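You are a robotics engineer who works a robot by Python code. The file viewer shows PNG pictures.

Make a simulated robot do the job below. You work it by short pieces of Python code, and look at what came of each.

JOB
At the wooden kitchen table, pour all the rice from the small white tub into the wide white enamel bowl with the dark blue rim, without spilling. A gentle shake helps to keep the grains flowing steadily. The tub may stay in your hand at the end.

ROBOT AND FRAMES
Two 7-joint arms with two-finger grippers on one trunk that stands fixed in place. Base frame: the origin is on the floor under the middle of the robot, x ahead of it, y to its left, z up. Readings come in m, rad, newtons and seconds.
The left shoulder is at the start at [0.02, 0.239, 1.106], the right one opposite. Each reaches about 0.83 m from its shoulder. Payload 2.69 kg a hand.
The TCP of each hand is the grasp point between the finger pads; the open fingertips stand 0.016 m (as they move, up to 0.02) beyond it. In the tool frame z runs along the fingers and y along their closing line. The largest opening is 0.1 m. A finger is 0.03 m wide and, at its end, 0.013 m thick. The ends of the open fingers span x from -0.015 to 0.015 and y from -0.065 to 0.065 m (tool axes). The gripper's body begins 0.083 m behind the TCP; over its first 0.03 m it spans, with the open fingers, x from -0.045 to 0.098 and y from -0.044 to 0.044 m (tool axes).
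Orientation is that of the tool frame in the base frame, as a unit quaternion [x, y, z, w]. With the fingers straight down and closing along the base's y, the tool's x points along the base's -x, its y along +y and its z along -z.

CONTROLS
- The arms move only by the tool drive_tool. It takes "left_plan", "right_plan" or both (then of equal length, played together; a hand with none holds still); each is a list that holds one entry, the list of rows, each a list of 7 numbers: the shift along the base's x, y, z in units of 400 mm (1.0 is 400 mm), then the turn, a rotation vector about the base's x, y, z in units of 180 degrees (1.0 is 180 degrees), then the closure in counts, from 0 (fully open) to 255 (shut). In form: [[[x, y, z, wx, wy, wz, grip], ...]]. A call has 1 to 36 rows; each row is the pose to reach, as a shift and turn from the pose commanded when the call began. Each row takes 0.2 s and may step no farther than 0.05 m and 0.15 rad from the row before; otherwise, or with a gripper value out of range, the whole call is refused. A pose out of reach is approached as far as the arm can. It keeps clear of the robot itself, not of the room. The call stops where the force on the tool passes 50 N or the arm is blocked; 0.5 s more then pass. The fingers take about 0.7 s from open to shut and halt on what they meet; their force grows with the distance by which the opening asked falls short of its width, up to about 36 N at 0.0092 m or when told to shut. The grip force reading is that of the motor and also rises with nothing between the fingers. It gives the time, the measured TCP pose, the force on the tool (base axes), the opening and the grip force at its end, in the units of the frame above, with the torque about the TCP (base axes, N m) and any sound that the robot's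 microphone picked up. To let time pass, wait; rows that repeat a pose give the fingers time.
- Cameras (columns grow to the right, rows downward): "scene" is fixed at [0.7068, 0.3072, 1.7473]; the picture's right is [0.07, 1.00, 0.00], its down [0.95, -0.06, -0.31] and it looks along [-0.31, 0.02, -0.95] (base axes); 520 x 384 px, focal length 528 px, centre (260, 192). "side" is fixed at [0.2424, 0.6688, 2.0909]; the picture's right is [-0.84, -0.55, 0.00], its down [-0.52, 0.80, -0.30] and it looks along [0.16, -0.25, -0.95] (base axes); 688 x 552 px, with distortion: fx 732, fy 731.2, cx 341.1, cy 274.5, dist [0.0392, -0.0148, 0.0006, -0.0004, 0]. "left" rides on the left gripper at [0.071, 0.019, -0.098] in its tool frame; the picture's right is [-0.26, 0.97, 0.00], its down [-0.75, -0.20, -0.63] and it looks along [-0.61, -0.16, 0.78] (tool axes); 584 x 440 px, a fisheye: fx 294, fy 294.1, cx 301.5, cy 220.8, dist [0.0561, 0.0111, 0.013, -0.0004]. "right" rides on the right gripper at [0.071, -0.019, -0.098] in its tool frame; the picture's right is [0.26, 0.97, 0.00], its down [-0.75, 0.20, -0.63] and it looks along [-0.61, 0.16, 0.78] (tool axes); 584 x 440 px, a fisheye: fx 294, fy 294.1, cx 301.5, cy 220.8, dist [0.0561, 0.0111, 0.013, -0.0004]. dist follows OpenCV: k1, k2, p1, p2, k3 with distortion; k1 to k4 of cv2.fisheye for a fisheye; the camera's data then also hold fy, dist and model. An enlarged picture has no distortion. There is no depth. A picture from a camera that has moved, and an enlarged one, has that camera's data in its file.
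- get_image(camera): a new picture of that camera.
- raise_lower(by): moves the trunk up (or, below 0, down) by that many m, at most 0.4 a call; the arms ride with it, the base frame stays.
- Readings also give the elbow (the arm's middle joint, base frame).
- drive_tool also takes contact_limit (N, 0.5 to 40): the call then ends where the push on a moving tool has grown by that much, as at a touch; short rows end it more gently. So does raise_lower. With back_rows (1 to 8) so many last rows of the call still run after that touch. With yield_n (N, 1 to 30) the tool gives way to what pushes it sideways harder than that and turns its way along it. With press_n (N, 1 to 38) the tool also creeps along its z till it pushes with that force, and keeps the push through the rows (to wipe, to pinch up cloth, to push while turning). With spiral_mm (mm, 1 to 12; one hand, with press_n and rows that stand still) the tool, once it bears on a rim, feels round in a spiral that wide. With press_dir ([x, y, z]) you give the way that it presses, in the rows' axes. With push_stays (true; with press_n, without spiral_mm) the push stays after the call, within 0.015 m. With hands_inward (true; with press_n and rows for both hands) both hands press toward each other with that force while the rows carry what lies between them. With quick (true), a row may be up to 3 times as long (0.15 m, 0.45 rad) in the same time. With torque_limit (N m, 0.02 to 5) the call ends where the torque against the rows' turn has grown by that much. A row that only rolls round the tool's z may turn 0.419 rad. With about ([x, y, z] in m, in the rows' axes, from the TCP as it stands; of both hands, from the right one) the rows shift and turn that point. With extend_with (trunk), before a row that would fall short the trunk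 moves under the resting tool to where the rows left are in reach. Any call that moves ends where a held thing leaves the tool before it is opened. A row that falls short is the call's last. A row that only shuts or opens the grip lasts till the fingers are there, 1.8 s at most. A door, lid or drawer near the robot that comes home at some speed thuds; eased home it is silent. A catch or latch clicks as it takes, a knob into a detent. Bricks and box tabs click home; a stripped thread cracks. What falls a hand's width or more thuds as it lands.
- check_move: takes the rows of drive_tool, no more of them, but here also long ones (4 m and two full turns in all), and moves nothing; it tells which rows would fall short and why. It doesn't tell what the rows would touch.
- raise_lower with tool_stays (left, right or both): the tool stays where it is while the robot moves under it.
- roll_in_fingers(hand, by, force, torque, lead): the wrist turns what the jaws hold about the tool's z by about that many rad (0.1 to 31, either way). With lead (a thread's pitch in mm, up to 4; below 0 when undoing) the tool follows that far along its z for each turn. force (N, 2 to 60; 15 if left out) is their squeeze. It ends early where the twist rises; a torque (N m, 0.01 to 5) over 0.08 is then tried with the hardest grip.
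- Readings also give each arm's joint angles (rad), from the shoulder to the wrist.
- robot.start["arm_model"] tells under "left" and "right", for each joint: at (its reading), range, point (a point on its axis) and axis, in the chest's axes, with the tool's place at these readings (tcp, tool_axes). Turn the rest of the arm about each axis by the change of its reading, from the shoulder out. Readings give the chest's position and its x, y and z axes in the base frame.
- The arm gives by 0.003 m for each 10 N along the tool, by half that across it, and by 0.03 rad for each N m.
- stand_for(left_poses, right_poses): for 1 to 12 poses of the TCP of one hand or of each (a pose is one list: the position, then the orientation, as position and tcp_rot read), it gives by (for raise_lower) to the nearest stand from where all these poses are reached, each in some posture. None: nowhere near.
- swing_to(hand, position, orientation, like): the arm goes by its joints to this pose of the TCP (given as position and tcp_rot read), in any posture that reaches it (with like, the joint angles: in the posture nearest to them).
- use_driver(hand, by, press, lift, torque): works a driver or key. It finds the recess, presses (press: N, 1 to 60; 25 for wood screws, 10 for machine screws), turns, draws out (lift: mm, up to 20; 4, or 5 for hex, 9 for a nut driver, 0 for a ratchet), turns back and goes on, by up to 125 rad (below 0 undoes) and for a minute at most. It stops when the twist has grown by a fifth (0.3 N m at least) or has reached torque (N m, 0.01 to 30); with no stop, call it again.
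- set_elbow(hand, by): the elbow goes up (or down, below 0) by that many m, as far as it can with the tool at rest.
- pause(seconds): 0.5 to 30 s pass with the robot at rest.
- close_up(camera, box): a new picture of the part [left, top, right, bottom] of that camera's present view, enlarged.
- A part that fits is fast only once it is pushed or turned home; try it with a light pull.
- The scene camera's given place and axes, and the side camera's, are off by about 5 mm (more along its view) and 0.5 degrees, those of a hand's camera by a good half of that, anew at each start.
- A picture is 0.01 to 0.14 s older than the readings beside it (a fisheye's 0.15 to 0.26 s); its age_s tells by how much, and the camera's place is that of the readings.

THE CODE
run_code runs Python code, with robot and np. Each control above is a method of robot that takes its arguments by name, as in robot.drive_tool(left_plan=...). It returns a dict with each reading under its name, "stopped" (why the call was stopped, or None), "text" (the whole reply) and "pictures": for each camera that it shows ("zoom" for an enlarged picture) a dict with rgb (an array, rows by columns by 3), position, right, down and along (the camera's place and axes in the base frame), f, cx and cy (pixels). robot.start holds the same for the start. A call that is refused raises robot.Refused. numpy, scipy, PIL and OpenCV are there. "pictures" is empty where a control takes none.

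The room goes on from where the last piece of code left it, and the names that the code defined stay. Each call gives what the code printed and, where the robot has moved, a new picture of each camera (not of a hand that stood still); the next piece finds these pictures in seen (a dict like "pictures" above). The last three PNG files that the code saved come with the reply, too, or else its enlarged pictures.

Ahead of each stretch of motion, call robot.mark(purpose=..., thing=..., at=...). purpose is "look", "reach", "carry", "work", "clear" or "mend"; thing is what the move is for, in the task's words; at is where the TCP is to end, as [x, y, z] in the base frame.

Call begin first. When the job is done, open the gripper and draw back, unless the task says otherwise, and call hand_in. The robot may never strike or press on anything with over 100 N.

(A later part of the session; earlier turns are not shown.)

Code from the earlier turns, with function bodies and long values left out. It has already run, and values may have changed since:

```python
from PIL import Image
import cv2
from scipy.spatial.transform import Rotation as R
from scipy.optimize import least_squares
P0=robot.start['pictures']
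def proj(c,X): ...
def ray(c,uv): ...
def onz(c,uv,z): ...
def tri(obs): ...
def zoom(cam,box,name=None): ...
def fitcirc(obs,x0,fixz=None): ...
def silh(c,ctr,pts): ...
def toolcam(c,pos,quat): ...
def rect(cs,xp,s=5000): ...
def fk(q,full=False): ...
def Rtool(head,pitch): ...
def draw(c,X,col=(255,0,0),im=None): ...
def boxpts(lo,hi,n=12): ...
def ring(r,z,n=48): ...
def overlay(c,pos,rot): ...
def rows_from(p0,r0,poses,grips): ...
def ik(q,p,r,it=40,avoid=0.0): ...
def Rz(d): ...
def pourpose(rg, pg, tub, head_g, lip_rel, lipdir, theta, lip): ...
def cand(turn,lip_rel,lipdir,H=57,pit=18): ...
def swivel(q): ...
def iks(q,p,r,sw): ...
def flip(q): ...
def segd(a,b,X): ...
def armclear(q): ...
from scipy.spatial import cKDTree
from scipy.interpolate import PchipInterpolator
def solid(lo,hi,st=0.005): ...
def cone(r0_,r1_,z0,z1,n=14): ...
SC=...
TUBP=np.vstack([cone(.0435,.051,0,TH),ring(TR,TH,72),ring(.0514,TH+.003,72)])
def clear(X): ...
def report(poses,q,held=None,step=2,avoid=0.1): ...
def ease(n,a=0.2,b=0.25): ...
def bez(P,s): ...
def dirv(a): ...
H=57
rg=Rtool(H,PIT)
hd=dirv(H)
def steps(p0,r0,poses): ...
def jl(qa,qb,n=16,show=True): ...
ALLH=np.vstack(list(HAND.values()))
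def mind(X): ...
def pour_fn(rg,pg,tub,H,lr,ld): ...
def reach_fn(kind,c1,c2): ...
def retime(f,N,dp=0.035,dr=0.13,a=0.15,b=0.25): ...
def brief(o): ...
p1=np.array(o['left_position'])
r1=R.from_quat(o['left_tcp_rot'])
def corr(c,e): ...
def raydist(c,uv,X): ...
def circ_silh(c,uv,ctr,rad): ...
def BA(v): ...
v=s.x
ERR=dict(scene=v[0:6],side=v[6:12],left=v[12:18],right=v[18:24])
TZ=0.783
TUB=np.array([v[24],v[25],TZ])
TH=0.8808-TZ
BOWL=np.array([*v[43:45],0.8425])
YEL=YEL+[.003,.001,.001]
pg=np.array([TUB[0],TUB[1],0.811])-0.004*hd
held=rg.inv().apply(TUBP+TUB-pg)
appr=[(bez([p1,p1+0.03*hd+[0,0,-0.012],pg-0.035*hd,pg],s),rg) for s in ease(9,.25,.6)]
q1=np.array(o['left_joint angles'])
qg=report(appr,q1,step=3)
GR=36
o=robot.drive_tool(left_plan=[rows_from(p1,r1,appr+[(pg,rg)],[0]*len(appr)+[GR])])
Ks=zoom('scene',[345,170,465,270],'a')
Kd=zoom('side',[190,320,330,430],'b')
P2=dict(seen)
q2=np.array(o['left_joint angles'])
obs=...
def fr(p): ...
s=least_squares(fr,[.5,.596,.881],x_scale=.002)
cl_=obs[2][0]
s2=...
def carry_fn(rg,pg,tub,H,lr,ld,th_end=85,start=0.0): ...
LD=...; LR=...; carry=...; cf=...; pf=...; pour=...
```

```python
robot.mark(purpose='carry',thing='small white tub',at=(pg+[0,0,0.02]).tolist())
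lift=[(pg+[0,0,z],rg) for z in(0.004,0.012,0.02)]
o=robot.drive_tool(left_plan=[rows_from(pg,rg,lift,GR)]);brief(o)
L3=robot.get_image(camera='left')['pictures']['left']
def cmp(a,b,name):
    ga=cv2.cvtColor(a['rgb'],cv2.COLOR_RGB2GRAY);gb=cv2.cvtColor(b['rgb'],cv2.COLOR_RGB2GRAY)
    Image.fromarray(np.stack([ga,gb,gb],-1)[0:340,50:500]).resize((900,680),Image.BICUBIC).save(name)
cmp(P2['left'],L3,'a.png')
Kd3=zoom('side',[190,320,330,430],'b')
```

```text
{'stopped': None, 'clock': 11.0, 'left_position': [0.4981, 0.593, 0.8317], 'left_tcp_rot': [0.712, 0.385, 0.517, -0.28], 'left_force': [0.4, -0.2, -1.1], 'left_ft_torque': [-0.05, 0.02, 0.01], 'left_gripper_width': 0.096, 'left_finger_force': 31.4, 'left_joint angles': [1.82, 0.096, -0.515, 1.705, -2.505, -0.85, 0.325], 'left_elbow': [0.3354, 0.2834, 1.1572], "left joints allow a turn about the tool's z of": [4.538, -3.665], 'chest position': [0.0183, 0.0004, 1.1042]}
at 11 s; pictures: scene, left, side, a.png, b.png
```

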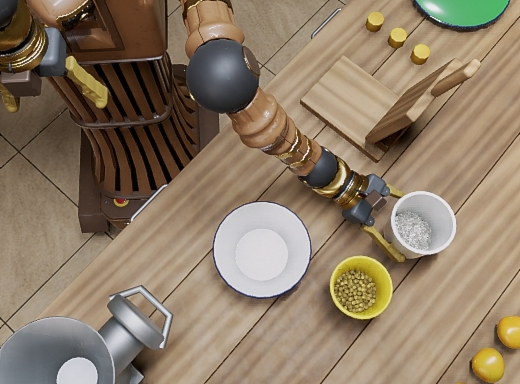

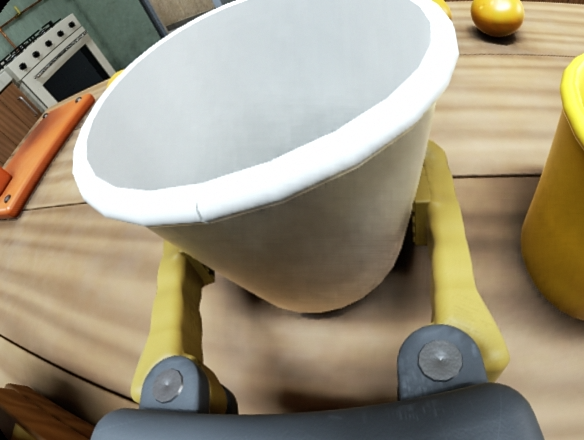

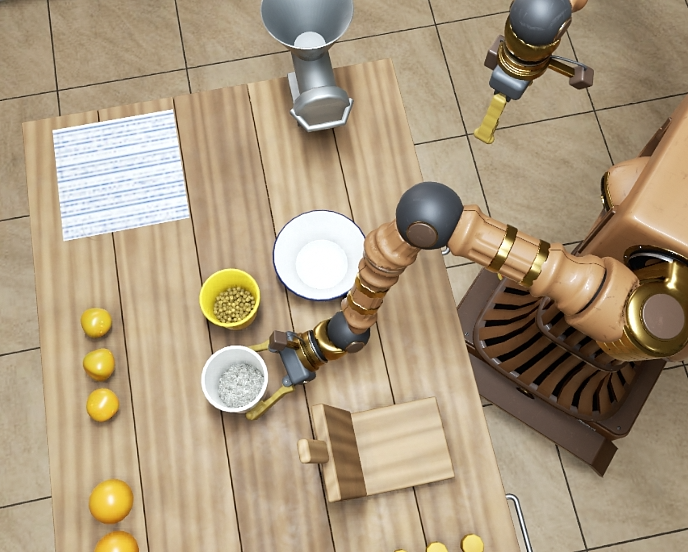

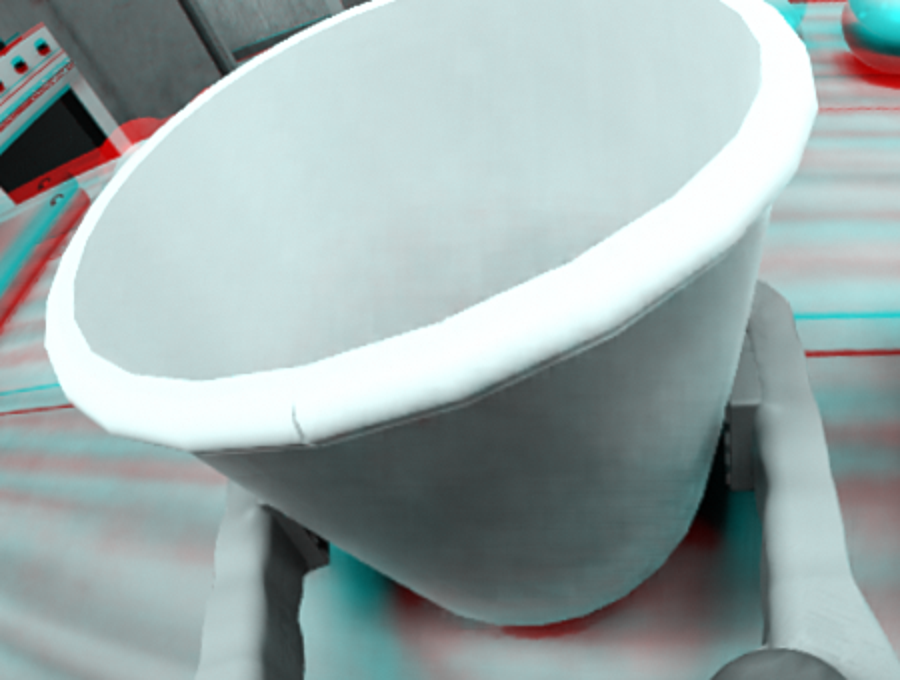

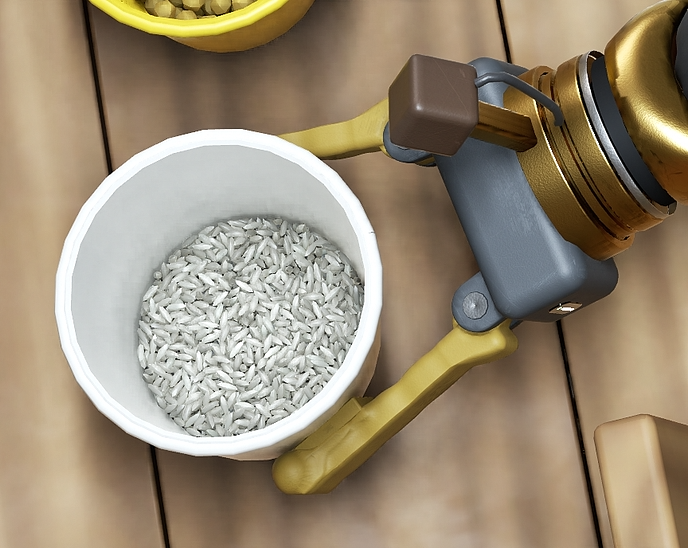

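```python
TUBH=np.array([0.5023,0.5985,TZ]);held=rg.inv().apply(TUBP+TUBH-pg)
LR,LD=-60,-62;OFF=0.022
dzf=PchipInterpolator([70,78,85,95,105,120,135,150],[.058,.047,.038,.026,.017,.015,.026,.042])
def pf(th,off=None): return pourpose(rg,pg,TUBH,H,LR,LD,th,BOWL-(OFF if off is None else off)*dirv(LD)+[0,0,float(dzf(th))])
L0=TUBH+dirv(H+LR)*0.0514+[0,0,TH];lipT=rg.inv().apply(L0-pg);axT=rg.inv().apply([0,0,1])
pc=pg+[0,0,0.02];pe,re=pf(78)
def cf(s):
    p=bez([pc,pg+[-0.003,0,0.11],pg+[-0.03,-0.07,0.145],pe+[0.0,0.01,0.016],pe],s)
    u=np.clip((s-0.14)/0.86,0,1);w=u*u*(3-2*u)
    return p,pourpose(rg,pg,TUBH,H,LR,H+LR+(LD-H-LR)*(0.25*w+0.75*u*u),78*(0.4*w+0.6*u*u),L0)[1]
carry=retime(cf,22,a=.2,b=.3)
for p,r in carry[1::2]:
    L=p+r.apply(lipT);print(round(np.degrees(np.arccos(np.clip(r.apply(axT)[2],-1,1)))),np.linalg.norm((L-BOWL)[:2]).round(3),(L-BOWL)[2].round(3),end=' ; ')
print(steps(pc,rg,carry))
report(carry,np.array(o['left_joint angles']),held,step=2)
print(robot.check_move(left_plan=[rows_from(pc,rg,carry+[pf(t) for t in range(85,146,5)],GR)])['text'])
```

```text
0 0.27 0.074 ; 1 0.255 0.116 ; 9 0.215 0.14 ; 20 0.175 0.139 ; 30 0.136 0.13 ; 41 0.1 0.115 ; 52 0.066 0.096 ; 63 0.039 0.076 ; 72 0.025 0.06 ; 76 0.022 0.05 ; 78 0.022 0.047 ; (0.027, 0.1226)
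1 [0.497 0.592 0.846] [ 1.87  0.09 -0.52  1.74 -2.51 -0.84  0.31] sw-30 arm 0.091 fing:yel 0.033 | body:table 0.047 | cam:yel 0.079 | tub:table 0.035 
3 [0.492 0.578 0.89 ] [ 2.    0.04 -0.53  1.87 -2.54 -0.83  0.29] sw-29 arm 0.104 fing:yel 0.022 | body:press 0.065 | cam:press 0.111 | tub:yel 0.042 
5 [0.482 0.544 0.922] [ 2.15 -0.04 -0.54  2.02 -2.64 -0.76  0.2 ] sw-28 arm 0.129 fing:yel 0.023 | body:press 0.073 | cam:press 0.129 | tub:yel 0.037 
7 [0.476 0.514 0.935] [ 2.24 -0.1  -0.53  2.11 -2.72 -0.68  0.06] sw-28 arm 0.151 fing:yel 0.033 | body:press 0.085 | cam:press 0.155 | tub:yel 0.040 
9 [0.472 0.487 0.94 ] [ 2.31 -0.15 -0.51  2.17 -2.78 -0.62 -0.11] sw-28 arm 0.172 fing:yel 0.049 | body:press 0.101 | cam:yel 0.166 | tub:yel 0.046 
11 [0.469 0.463 0.941] [ 2.34 -0.21 -0.49  2.2  -2.81 -0.56 -0.29] sw-28 arm 0.190 fing:bowl 0.046 | body:bowl 0.108 | cam:bowl 0.162 | tub:yel 0.051 
13 [0.467 0.443 0.94 ] [ 2.36 -0.26 -0.47  2.23 -2.82 -0.54 -0.47] sw-29 arm 0.207 fing:bowl 0.037 | body:bowl 0.108 | cam:grind 0.135 | tub:bowl 0.055 
15 [0.465 0.427 0.936] [ 2.35 -0.31 -0.45  2.26 -2.83 -0.55 -0.66] sw-31 arm 0.219 fing:bowl 0.031 | body:bowl 0.107 | cam:grind 0.114 | tub:bowl 0.047 
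17 [0.465 0.418 0.933] [ 2.34 -0.32 -0.43  2.28 -2.82 -0.61 -0.83] sw-31 arm 0.225 fing:bowl 0.026 | body:bowl 0.102 | cam:grind 0.112 | tub:bowl 0.041 
19 [0.465 0.415 0.93 ] [ 2.34 -0.3  -0.4   2.29 -2.8  -0.66 -0.97] sw-29 arm 0.226 fing:bowl 0.023 | body:bowl 0.096 | cam:bowl 0.103 | tub:bowl 0.038 
21 [0.465 0.414 0.929] [ 2.35 -0.26 -0.37  2.29 -2.77 -0.7  -1.07] sw-26 arm 0.225 fing:bowl 0.021 | body:bowl 0.095 | cam:bowl 0.100 | tub:bowl 0.037 
every row is in reach
at 11 s; pictures: scene, side
```

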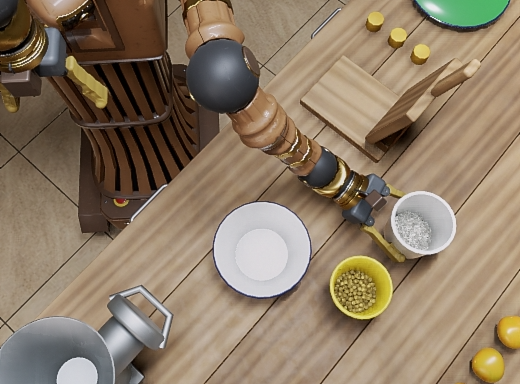

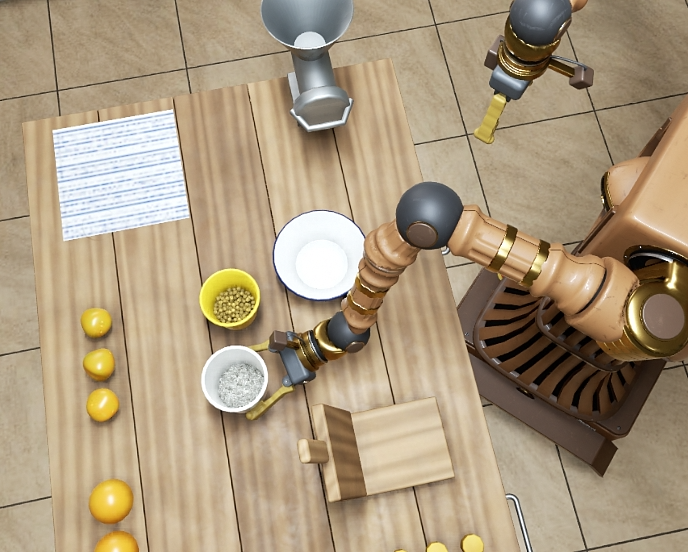

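```python
carry=retime(cf,24,a=.2,b=.3)
txt=robot.check_move(left_plan=[rows_from(pc,rg,carry,GR)])['text'];print(txt)
if 'every row' in txt:
    robot.mark(purpose='carry',thing='small white tub',at=pe.tolist())
    o=robot.drive_tool(left_plan=[rows_from(pc,rg,carry,GR)]);brief(o)
    cur=carry[-1]
    def state(o):
        p=np.array(o['left_position']);r=R.from_quat(o['left_tcp_rot'])
        print('tilt',np.degrees(np.arccos(r.apply(axT)[2])).round(1),'lip-bowl',(p+r.apply(lipT)-BOWL).round(4),'err',(p-cur[0]).round(4),round((r*cur[1].inv()).magnitude(),4))
    state(o)
    zoom('scene',[190,165,370,315],'a');zoom('side',[245,195,405,355],'b')
```

```text
every row is in reach
{'stopped': None, 'clock': 17.1, 'left_position': [0.4646, 0.4153, 0.9289], 'left_tcp_rot': [0.808, -0.334, 0.208, -0.439], 'left_force': [0.8, 0.6, -1.2], 'left_ft_torque': [-0.02, 0.0, -0.01], 'left_gripper_width': 0.096, 'left_finger_force': 31.8, 'left_joint angles': [2.403, -0.098, -0.274, 2.293, -2.655, -0.773, -1.319], 'left_elbow': [0.2587, 0.2143, 1.3242], "left joints allow a turn about the tool's z of": [0.524, -5.76], 'chest position': [0.0184, 0.0005, 1.1044]}
tilt 78.2 lip-bowl [-0.0105  0.0211  0.0466] err [-0.0003  0.0014 -0.0001] 0.0051
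at 17 s; pictures: scene, left, side, a.png, b.png
```

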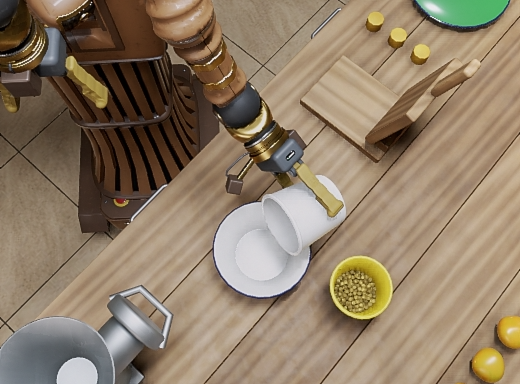

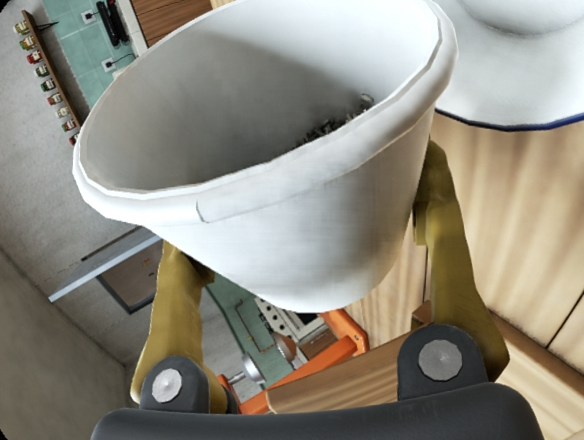

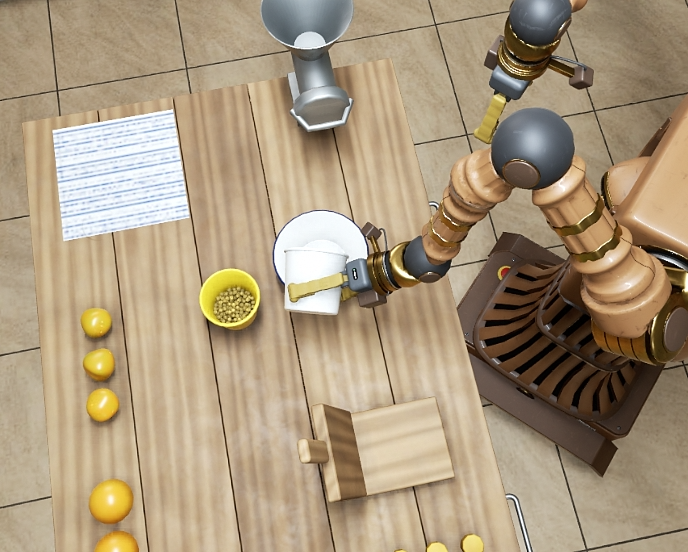

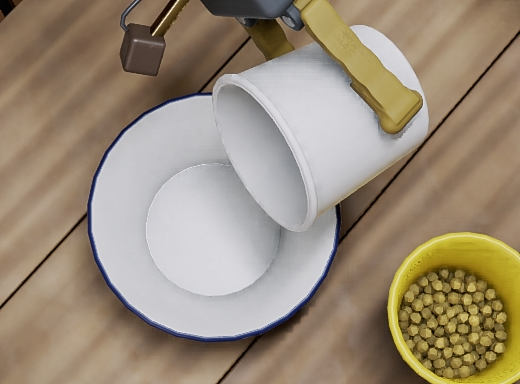

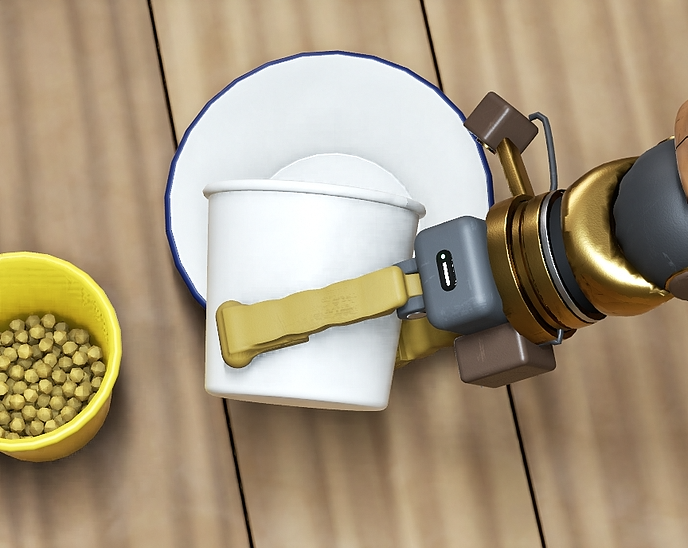

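```python
def shaken(ths,amps):
    out=[]
    for i,(t,a) in enumerate(zip(ths,amps)):
        p,r=pf(t);out.append((p+dirv(LD)*a*(1 if i%2 else -1),r))
    return out
ths=np.r_[79,81,83.5,86,88,np.linspace(89.5,108,23)]
amps=np.r_[np.zeros(4),.0015,np.full(21,.003),.0015,0]
seg=shaken(ths,amps)
print(steps(*cur,seg),min(mind(r.apply(np.vstack([ALLH,held]))+p) for p,r in seg))
txt=robot.check_move(left_plan=[rows_from(*cur,seg+[pf(t) for t in range(115,146,5)],GR)])['text'];print(txt)
if 'every row' in txt:
    robot.mark(purpose='work',thing='rice from the small white tub into the enamel bowl',at=seg[-1][0].tolist())
    o=robot.drive_tool(left_plan=[rows_from(*cur,seg,GR)]);brief(o);cur=seg[-1];state(o)
    print([l for l in o['text'].split('\n') if not l.startswith(('left','right','chest','trunk'))])
    zoom('scene',[190,175,350,315],'a');zoom('side',[245,195,405,335],'b')
```

```text
(0.0071, 0.0436) 0.01777129479368614
every row is in reach
{'stopped': None, 'clock': 23.4, 'left_position': [0.4798, 0.3892, 0.9316], 'left_tcp_rot': [0.705, -0.425, 0.03, -0.566], 'left_force': [0.7, 0.0, -0.3], 'left_ft_torque': [0.0, 0.0, 0.0], 'left_gripper_width': 0.096, 'left_finger_force': 32.4, 'left_joint angles': [2.307, -0.168, -0.075, 2.152, -2.054, -0.995, -2.107], 'left_elbow': [0.2755, 0.1862, 1.2966], "left joints allow a turn about the tool's z of": [0.524, -6.109], 'chest position': [0.0183, 0.0005, 1.1045]}
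tilt 107.9 lip-bowl [-0.0098  0.0214  0.0151] err [ 0.0006  0.0022 -0.0013] 0.0045
['clock: 23.4']
at 24 s; pictures: scene, left, side, a.png, b.png
```

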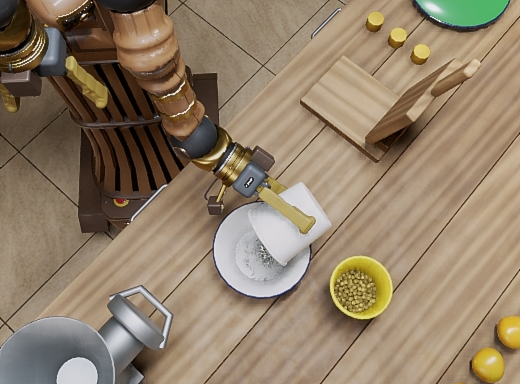

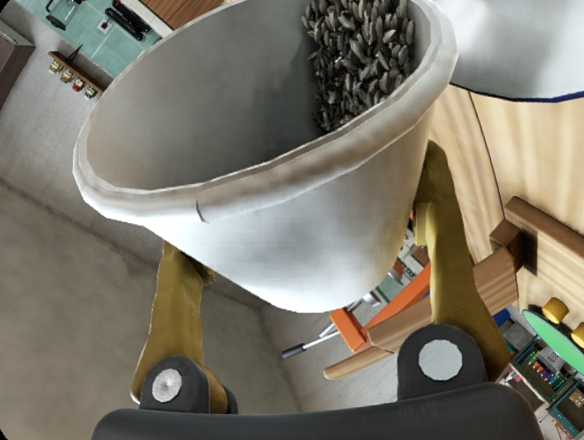

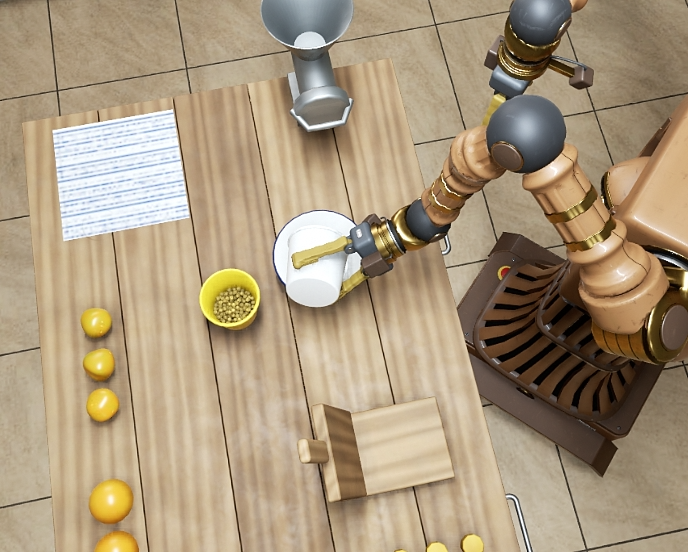

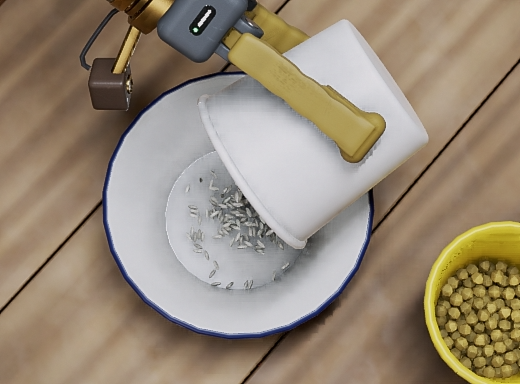

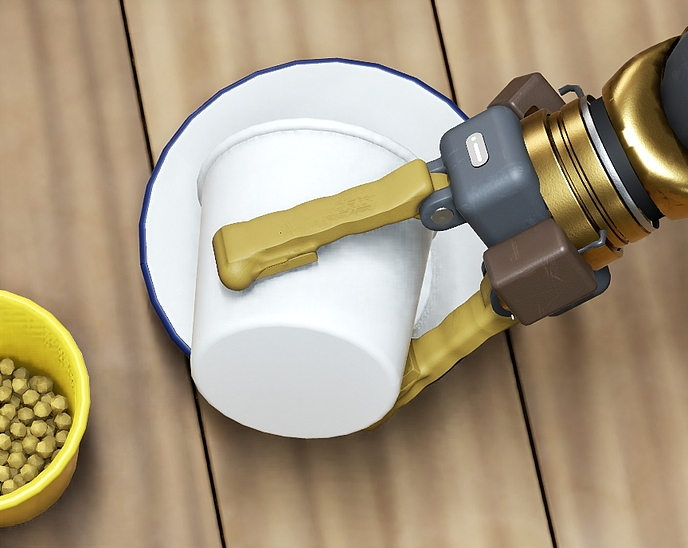

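```python
_pf=pf
def pf(th): return _pf(th,float(np.interp(th,[108,120,145],[.022,.018,.014])))
ths=np.r_[np.linspace(108.6,122,20),np.linspace(123,134,12)]
amps=np.r_[.0015,np.full(29,.003),.0015,0]
seg=shaken(ths,amps)
print(steps(*cur,seg),min(mind(r.apply(np.vstack([ALLH,held]))+p) for p,r in seg))
txt=robot.check_move(left_plan=[rows_from(*cur,seg+[pf(t) for t in (140,145,150)],GR)])['text'];print(txt)
if 'every row' in txt:
    robot.mark(purpose='work',thing='rice from the small white tub into the enamel bowl',at=seg[-1][0].tolist())
    o=robot.drive_tool(left_plan=[rows_from(*cur,seg,GR)]);brief(o);cur=seg[-1];state(o)
    print([l for l in o['text'].split('\n') if not l.startswith(('left','right','chest','trunk'))])
    zoom('scene',[190,175,350,315],'a');zoom('side',[245,185,405,325],'b');zoom('left',[240,0,470,170],'c')
```

```text
(0.0078, 0.0175) 0.021544424394607815
every row is in reach
{'stopped': None, 'clock': 33.0, 'left_position': [0.4994, 0.3501, 0.9564], 'left_tcp_rot': [-0.576, 0.478, 0.133, 0.65], 'left_force': [-0.1, 0.0, -0.4], 'left_ft_torque': [0.02, 0.02, -0.04], 'left_gripper_width': 0.096, 'left_finger_force': 31.6, 'left_joint angles': [2.211, -0.188, 0.082, 1.979, -1.826, -1.354, -2.651], 'left_elbow': [0.2901, 0.176, 1.2684], "left joints allow a turn about the tool's z of": [0.175, -6.109], 'chest position': [0.0184, 0.0004, 1.1049]}
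tilt 134.4 lip-bowl [-0.0076  0.0163  0.0257] err [-0.0003  0.0017  0.0006] 0.0079
['clock: 33.0']
at 33 s; pictures: scene, left, side, a.png, b.png, c.png
```

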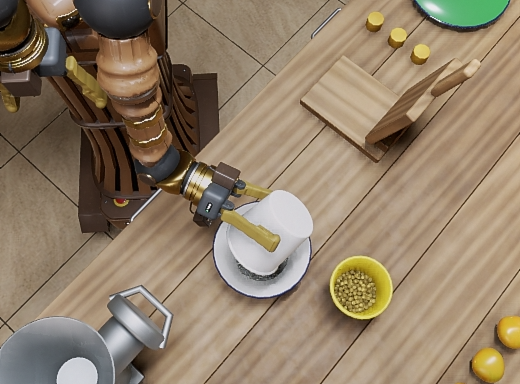

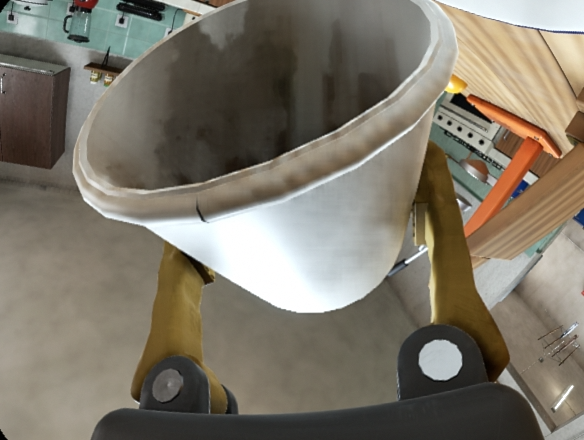

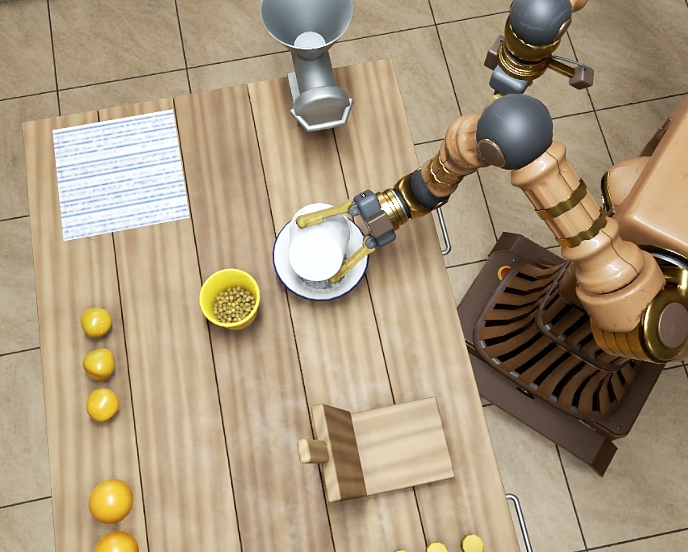

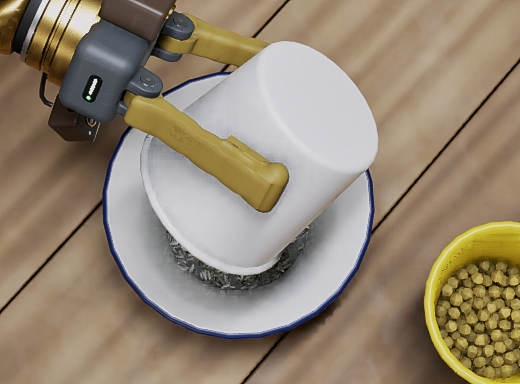

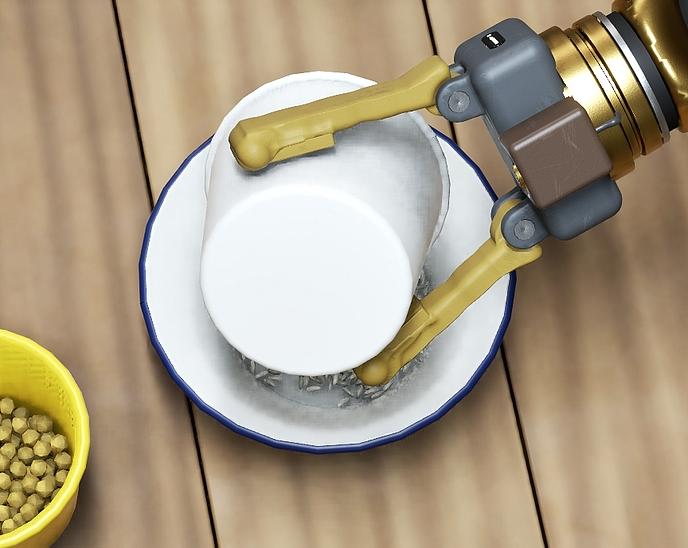

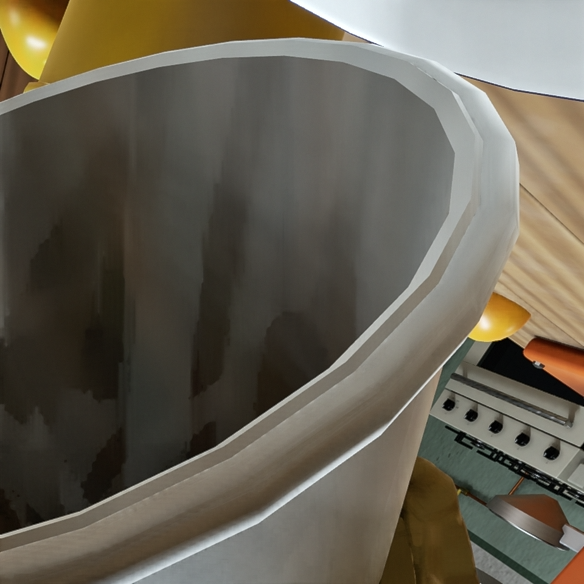

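```python
pend=np.array([0.468,0.505,0.925])
def bf(s):
    th=134*(1-s)
    p=bez([cur[0],pf(100)[0]+[-0.004,0,0.008],[0.452,0.44,0.948],pend],s)
    u=np.clip((s-0.3)/0.7,0,1);w=u*u*(3-2*u)
    return p,pourpose(rg,pg,TUBH,H,LR,LD+(50+LR-LD)*(0.6*w+0.4*u),th,L0)[1]
back=retime(bf,24,a=.15,b=.25)
st=steps(*cur,back);md=min(mind(r.apply(np.vstack([ALLH,held]))+p) for p,r in back);print(st,md)
report(back,np.array(o['left_joint angles']),held,step=4)
txt=robot.check_move(left_plan=[rows_from(*cur,back,GR)])['text'];print(txt)
if 'every row' in txt and md>0.017 and st[1]<0.15:
    robot.mark(purpose='clear',thing='small white tub',at=pend.tolist())
    o=robot.drive_tool(left_plan=[rows_from(*cur,back,GR)]);brief(o);cur=back[-1];state(o)
    print([l for l in o['text'].split('\n') if not l.startswith(('left','right','chest','trunk'))])
    for cam,nm,w in(('scene','a',55),('side','b',50)):
        u,v_=proj(P0[cam],pend+[0,0,0.04])[0];zoom(cam,[int(u-w),int(v_-w),int(u+w),int(v_+w)],nm)
    zoom('side',[235,180,405,330],'c')
```

```text
(0.0094, 0.1356) 0.022665813535001873
3 [0.489 0.366 0.95 ] [ 2.3  -0.06  0.1   2.08 -1.95 -1.23 -2.42] sw2 arm 0.319 fing:bowl 0.043 | body:rhand 0.075 | cam:bowl 0.044 | tub:bowl 0.057 
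7 [0.474 0.399 0.944] [ 2.46  0.23  0.04  2.24 -2.27 -1.06 -2.01] sw12 arm 0.260 fing:bowl 0.035 | body:rhand 0.100 | cam:grind 0.089 | tub:bowl 0.051 
11 [0.465 0.429 0.941] [ 2.53  0.48  0.03  2.25 -2.35 -1.05 -1.66] sw23 arm 0.221 fing:bowl 0.035 | body:bowl 0.111 | cam:grind 0.117 | tub:bowl 0.052 
15 [0.462 0.459 0.937] [ 2.51  0.67  0.05  2.23 -2.46 -1.18 -1.23] sw32 arm 0.191 fing:bowl 0.044 | body:bowl 0.103 | cam:bowl 0.164 | tub:yel 0.054 
19 [0.465 0.491 0.929] [ 2.4   0.8   0.09  2.19 -2.65 -1.38 -0.77] sw37 arm 0.160 fing:yel 0.042 | body:bowl 0.089 | cam:press 0.153 | tub:yel 0.041 
23 [0.468 0.505 0.925] [ 2.34  0.8   0.07  2.16 -2.74 -1.43 -0.56] sw35 arm 0.147 fing:yel 0.038 | body:bowl 0.080 | cam:press 0.135 | tub:yel 0.038 
every row is in reach
{'stopped': None, 'clock': 38.2, 'left_position': [0.4679, 0.5057, 0.9242], 'left_tcp_rot': [0.734, 0.342, 0.532, -0.248], 'left_force': [-0.6, -0.4, -1.2], 'left_ft_torque': [0.02, 0.01, -0.03], 'left_gripper_width': 0.0958, 'left_finger_force': 31.0, 'left_joint angles': [2.313, 0.949, 0.183, 2.155, -2.801, -1.489, -0.709], 'left_elbow': [0.181, 0.4973, 1.2131], "left joints allow a turn about the tool's z of": [3.316, -3.84], 'chest position': [0.0183, 0.001, 1.1073]}
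tilt 0.1 lip-bowl [0.0053 0.1753 0.1514] err [-0.0001  0.0007 -0.0008] 0.0023
['clock: 38.2']
at 38 s; pictures: scene, left, side, a.png, b.png, c.png
```

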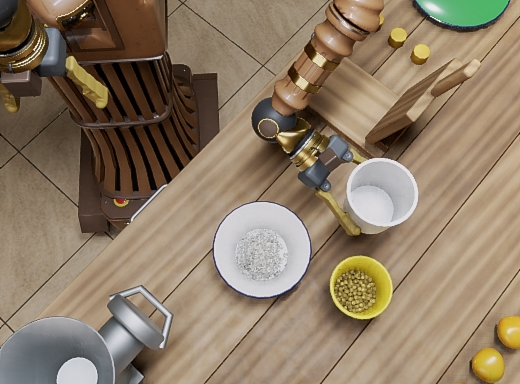

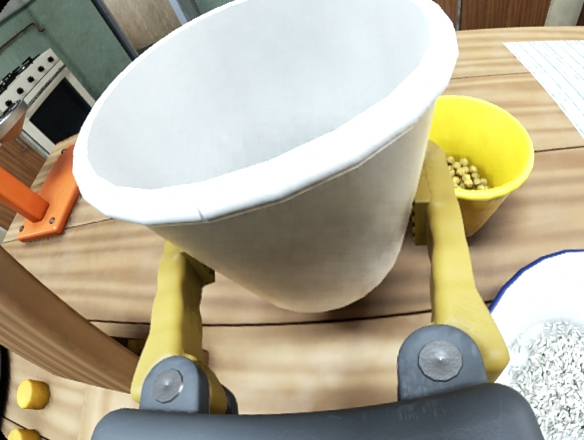

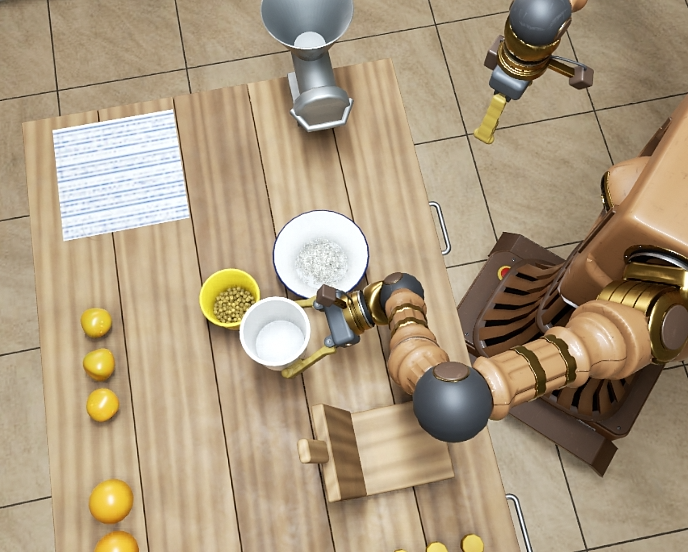

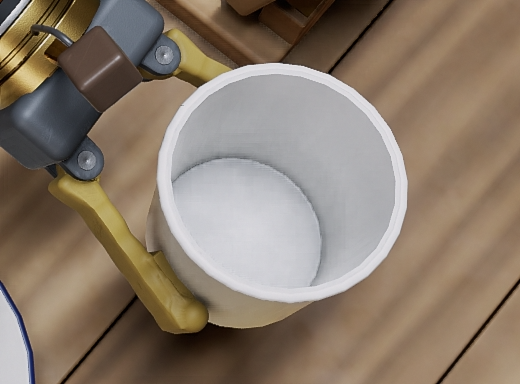

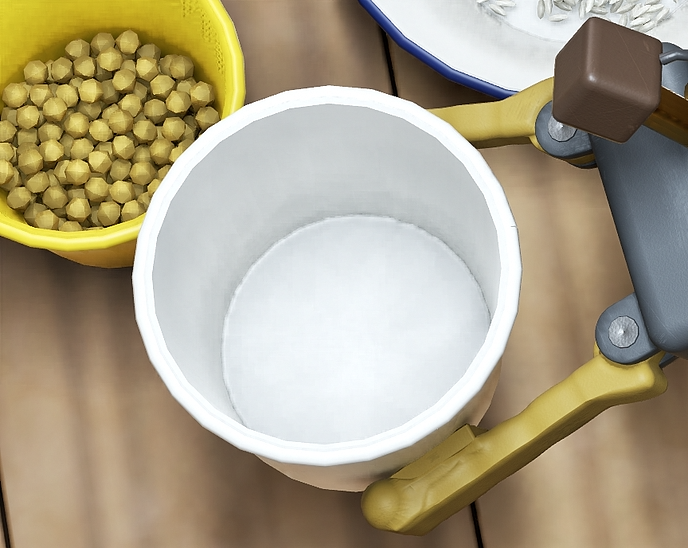

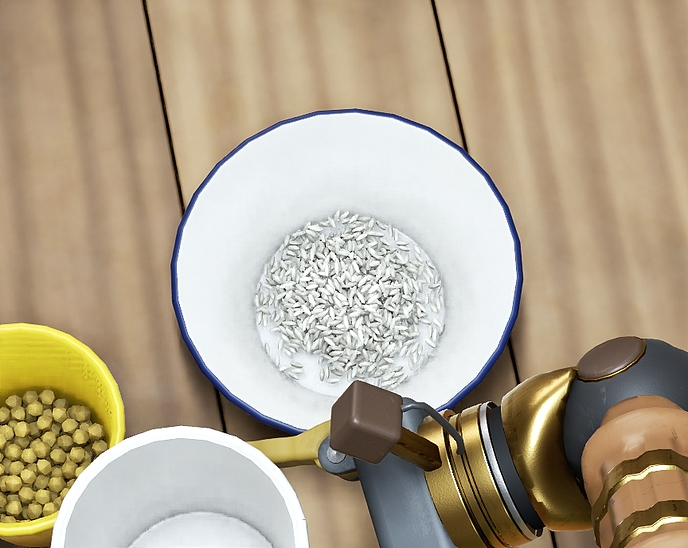

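```python
zoom('scene',[150,160,370,330],'a');zoom('scene',[170,240,400,384],'b');zoom('side',[170,130,450,355],'c')
```

```text
at 38 s; pictures: a.png, b.png, c.png
```

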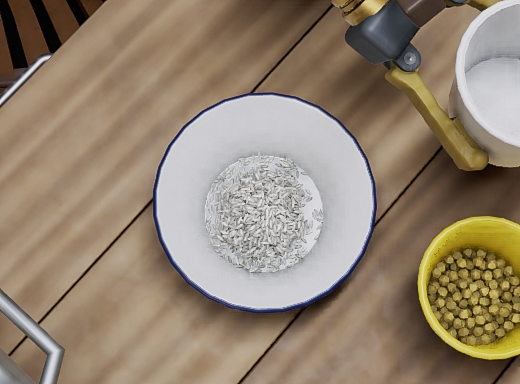

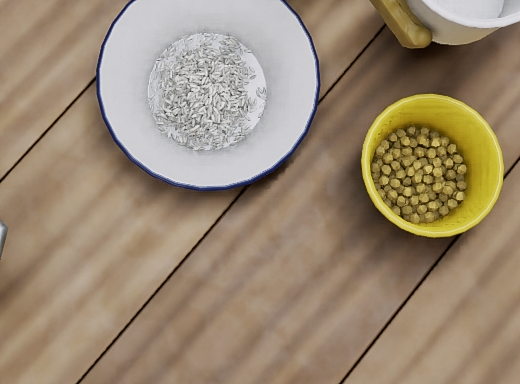

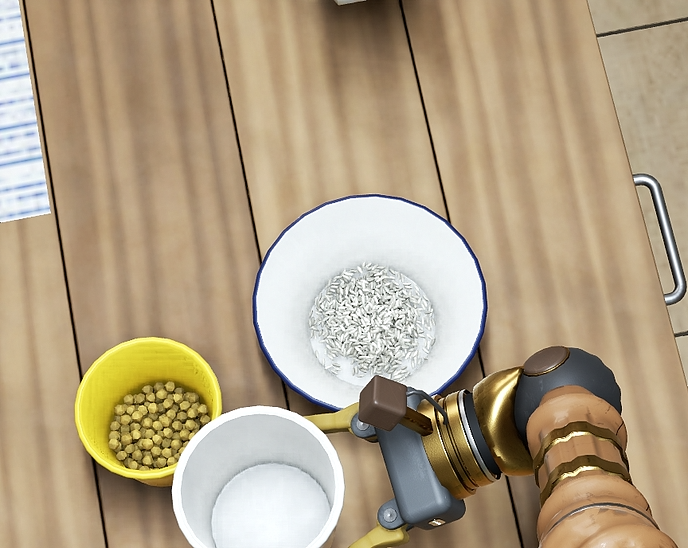

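Request:
hand_in()

```text
Handed in.
```

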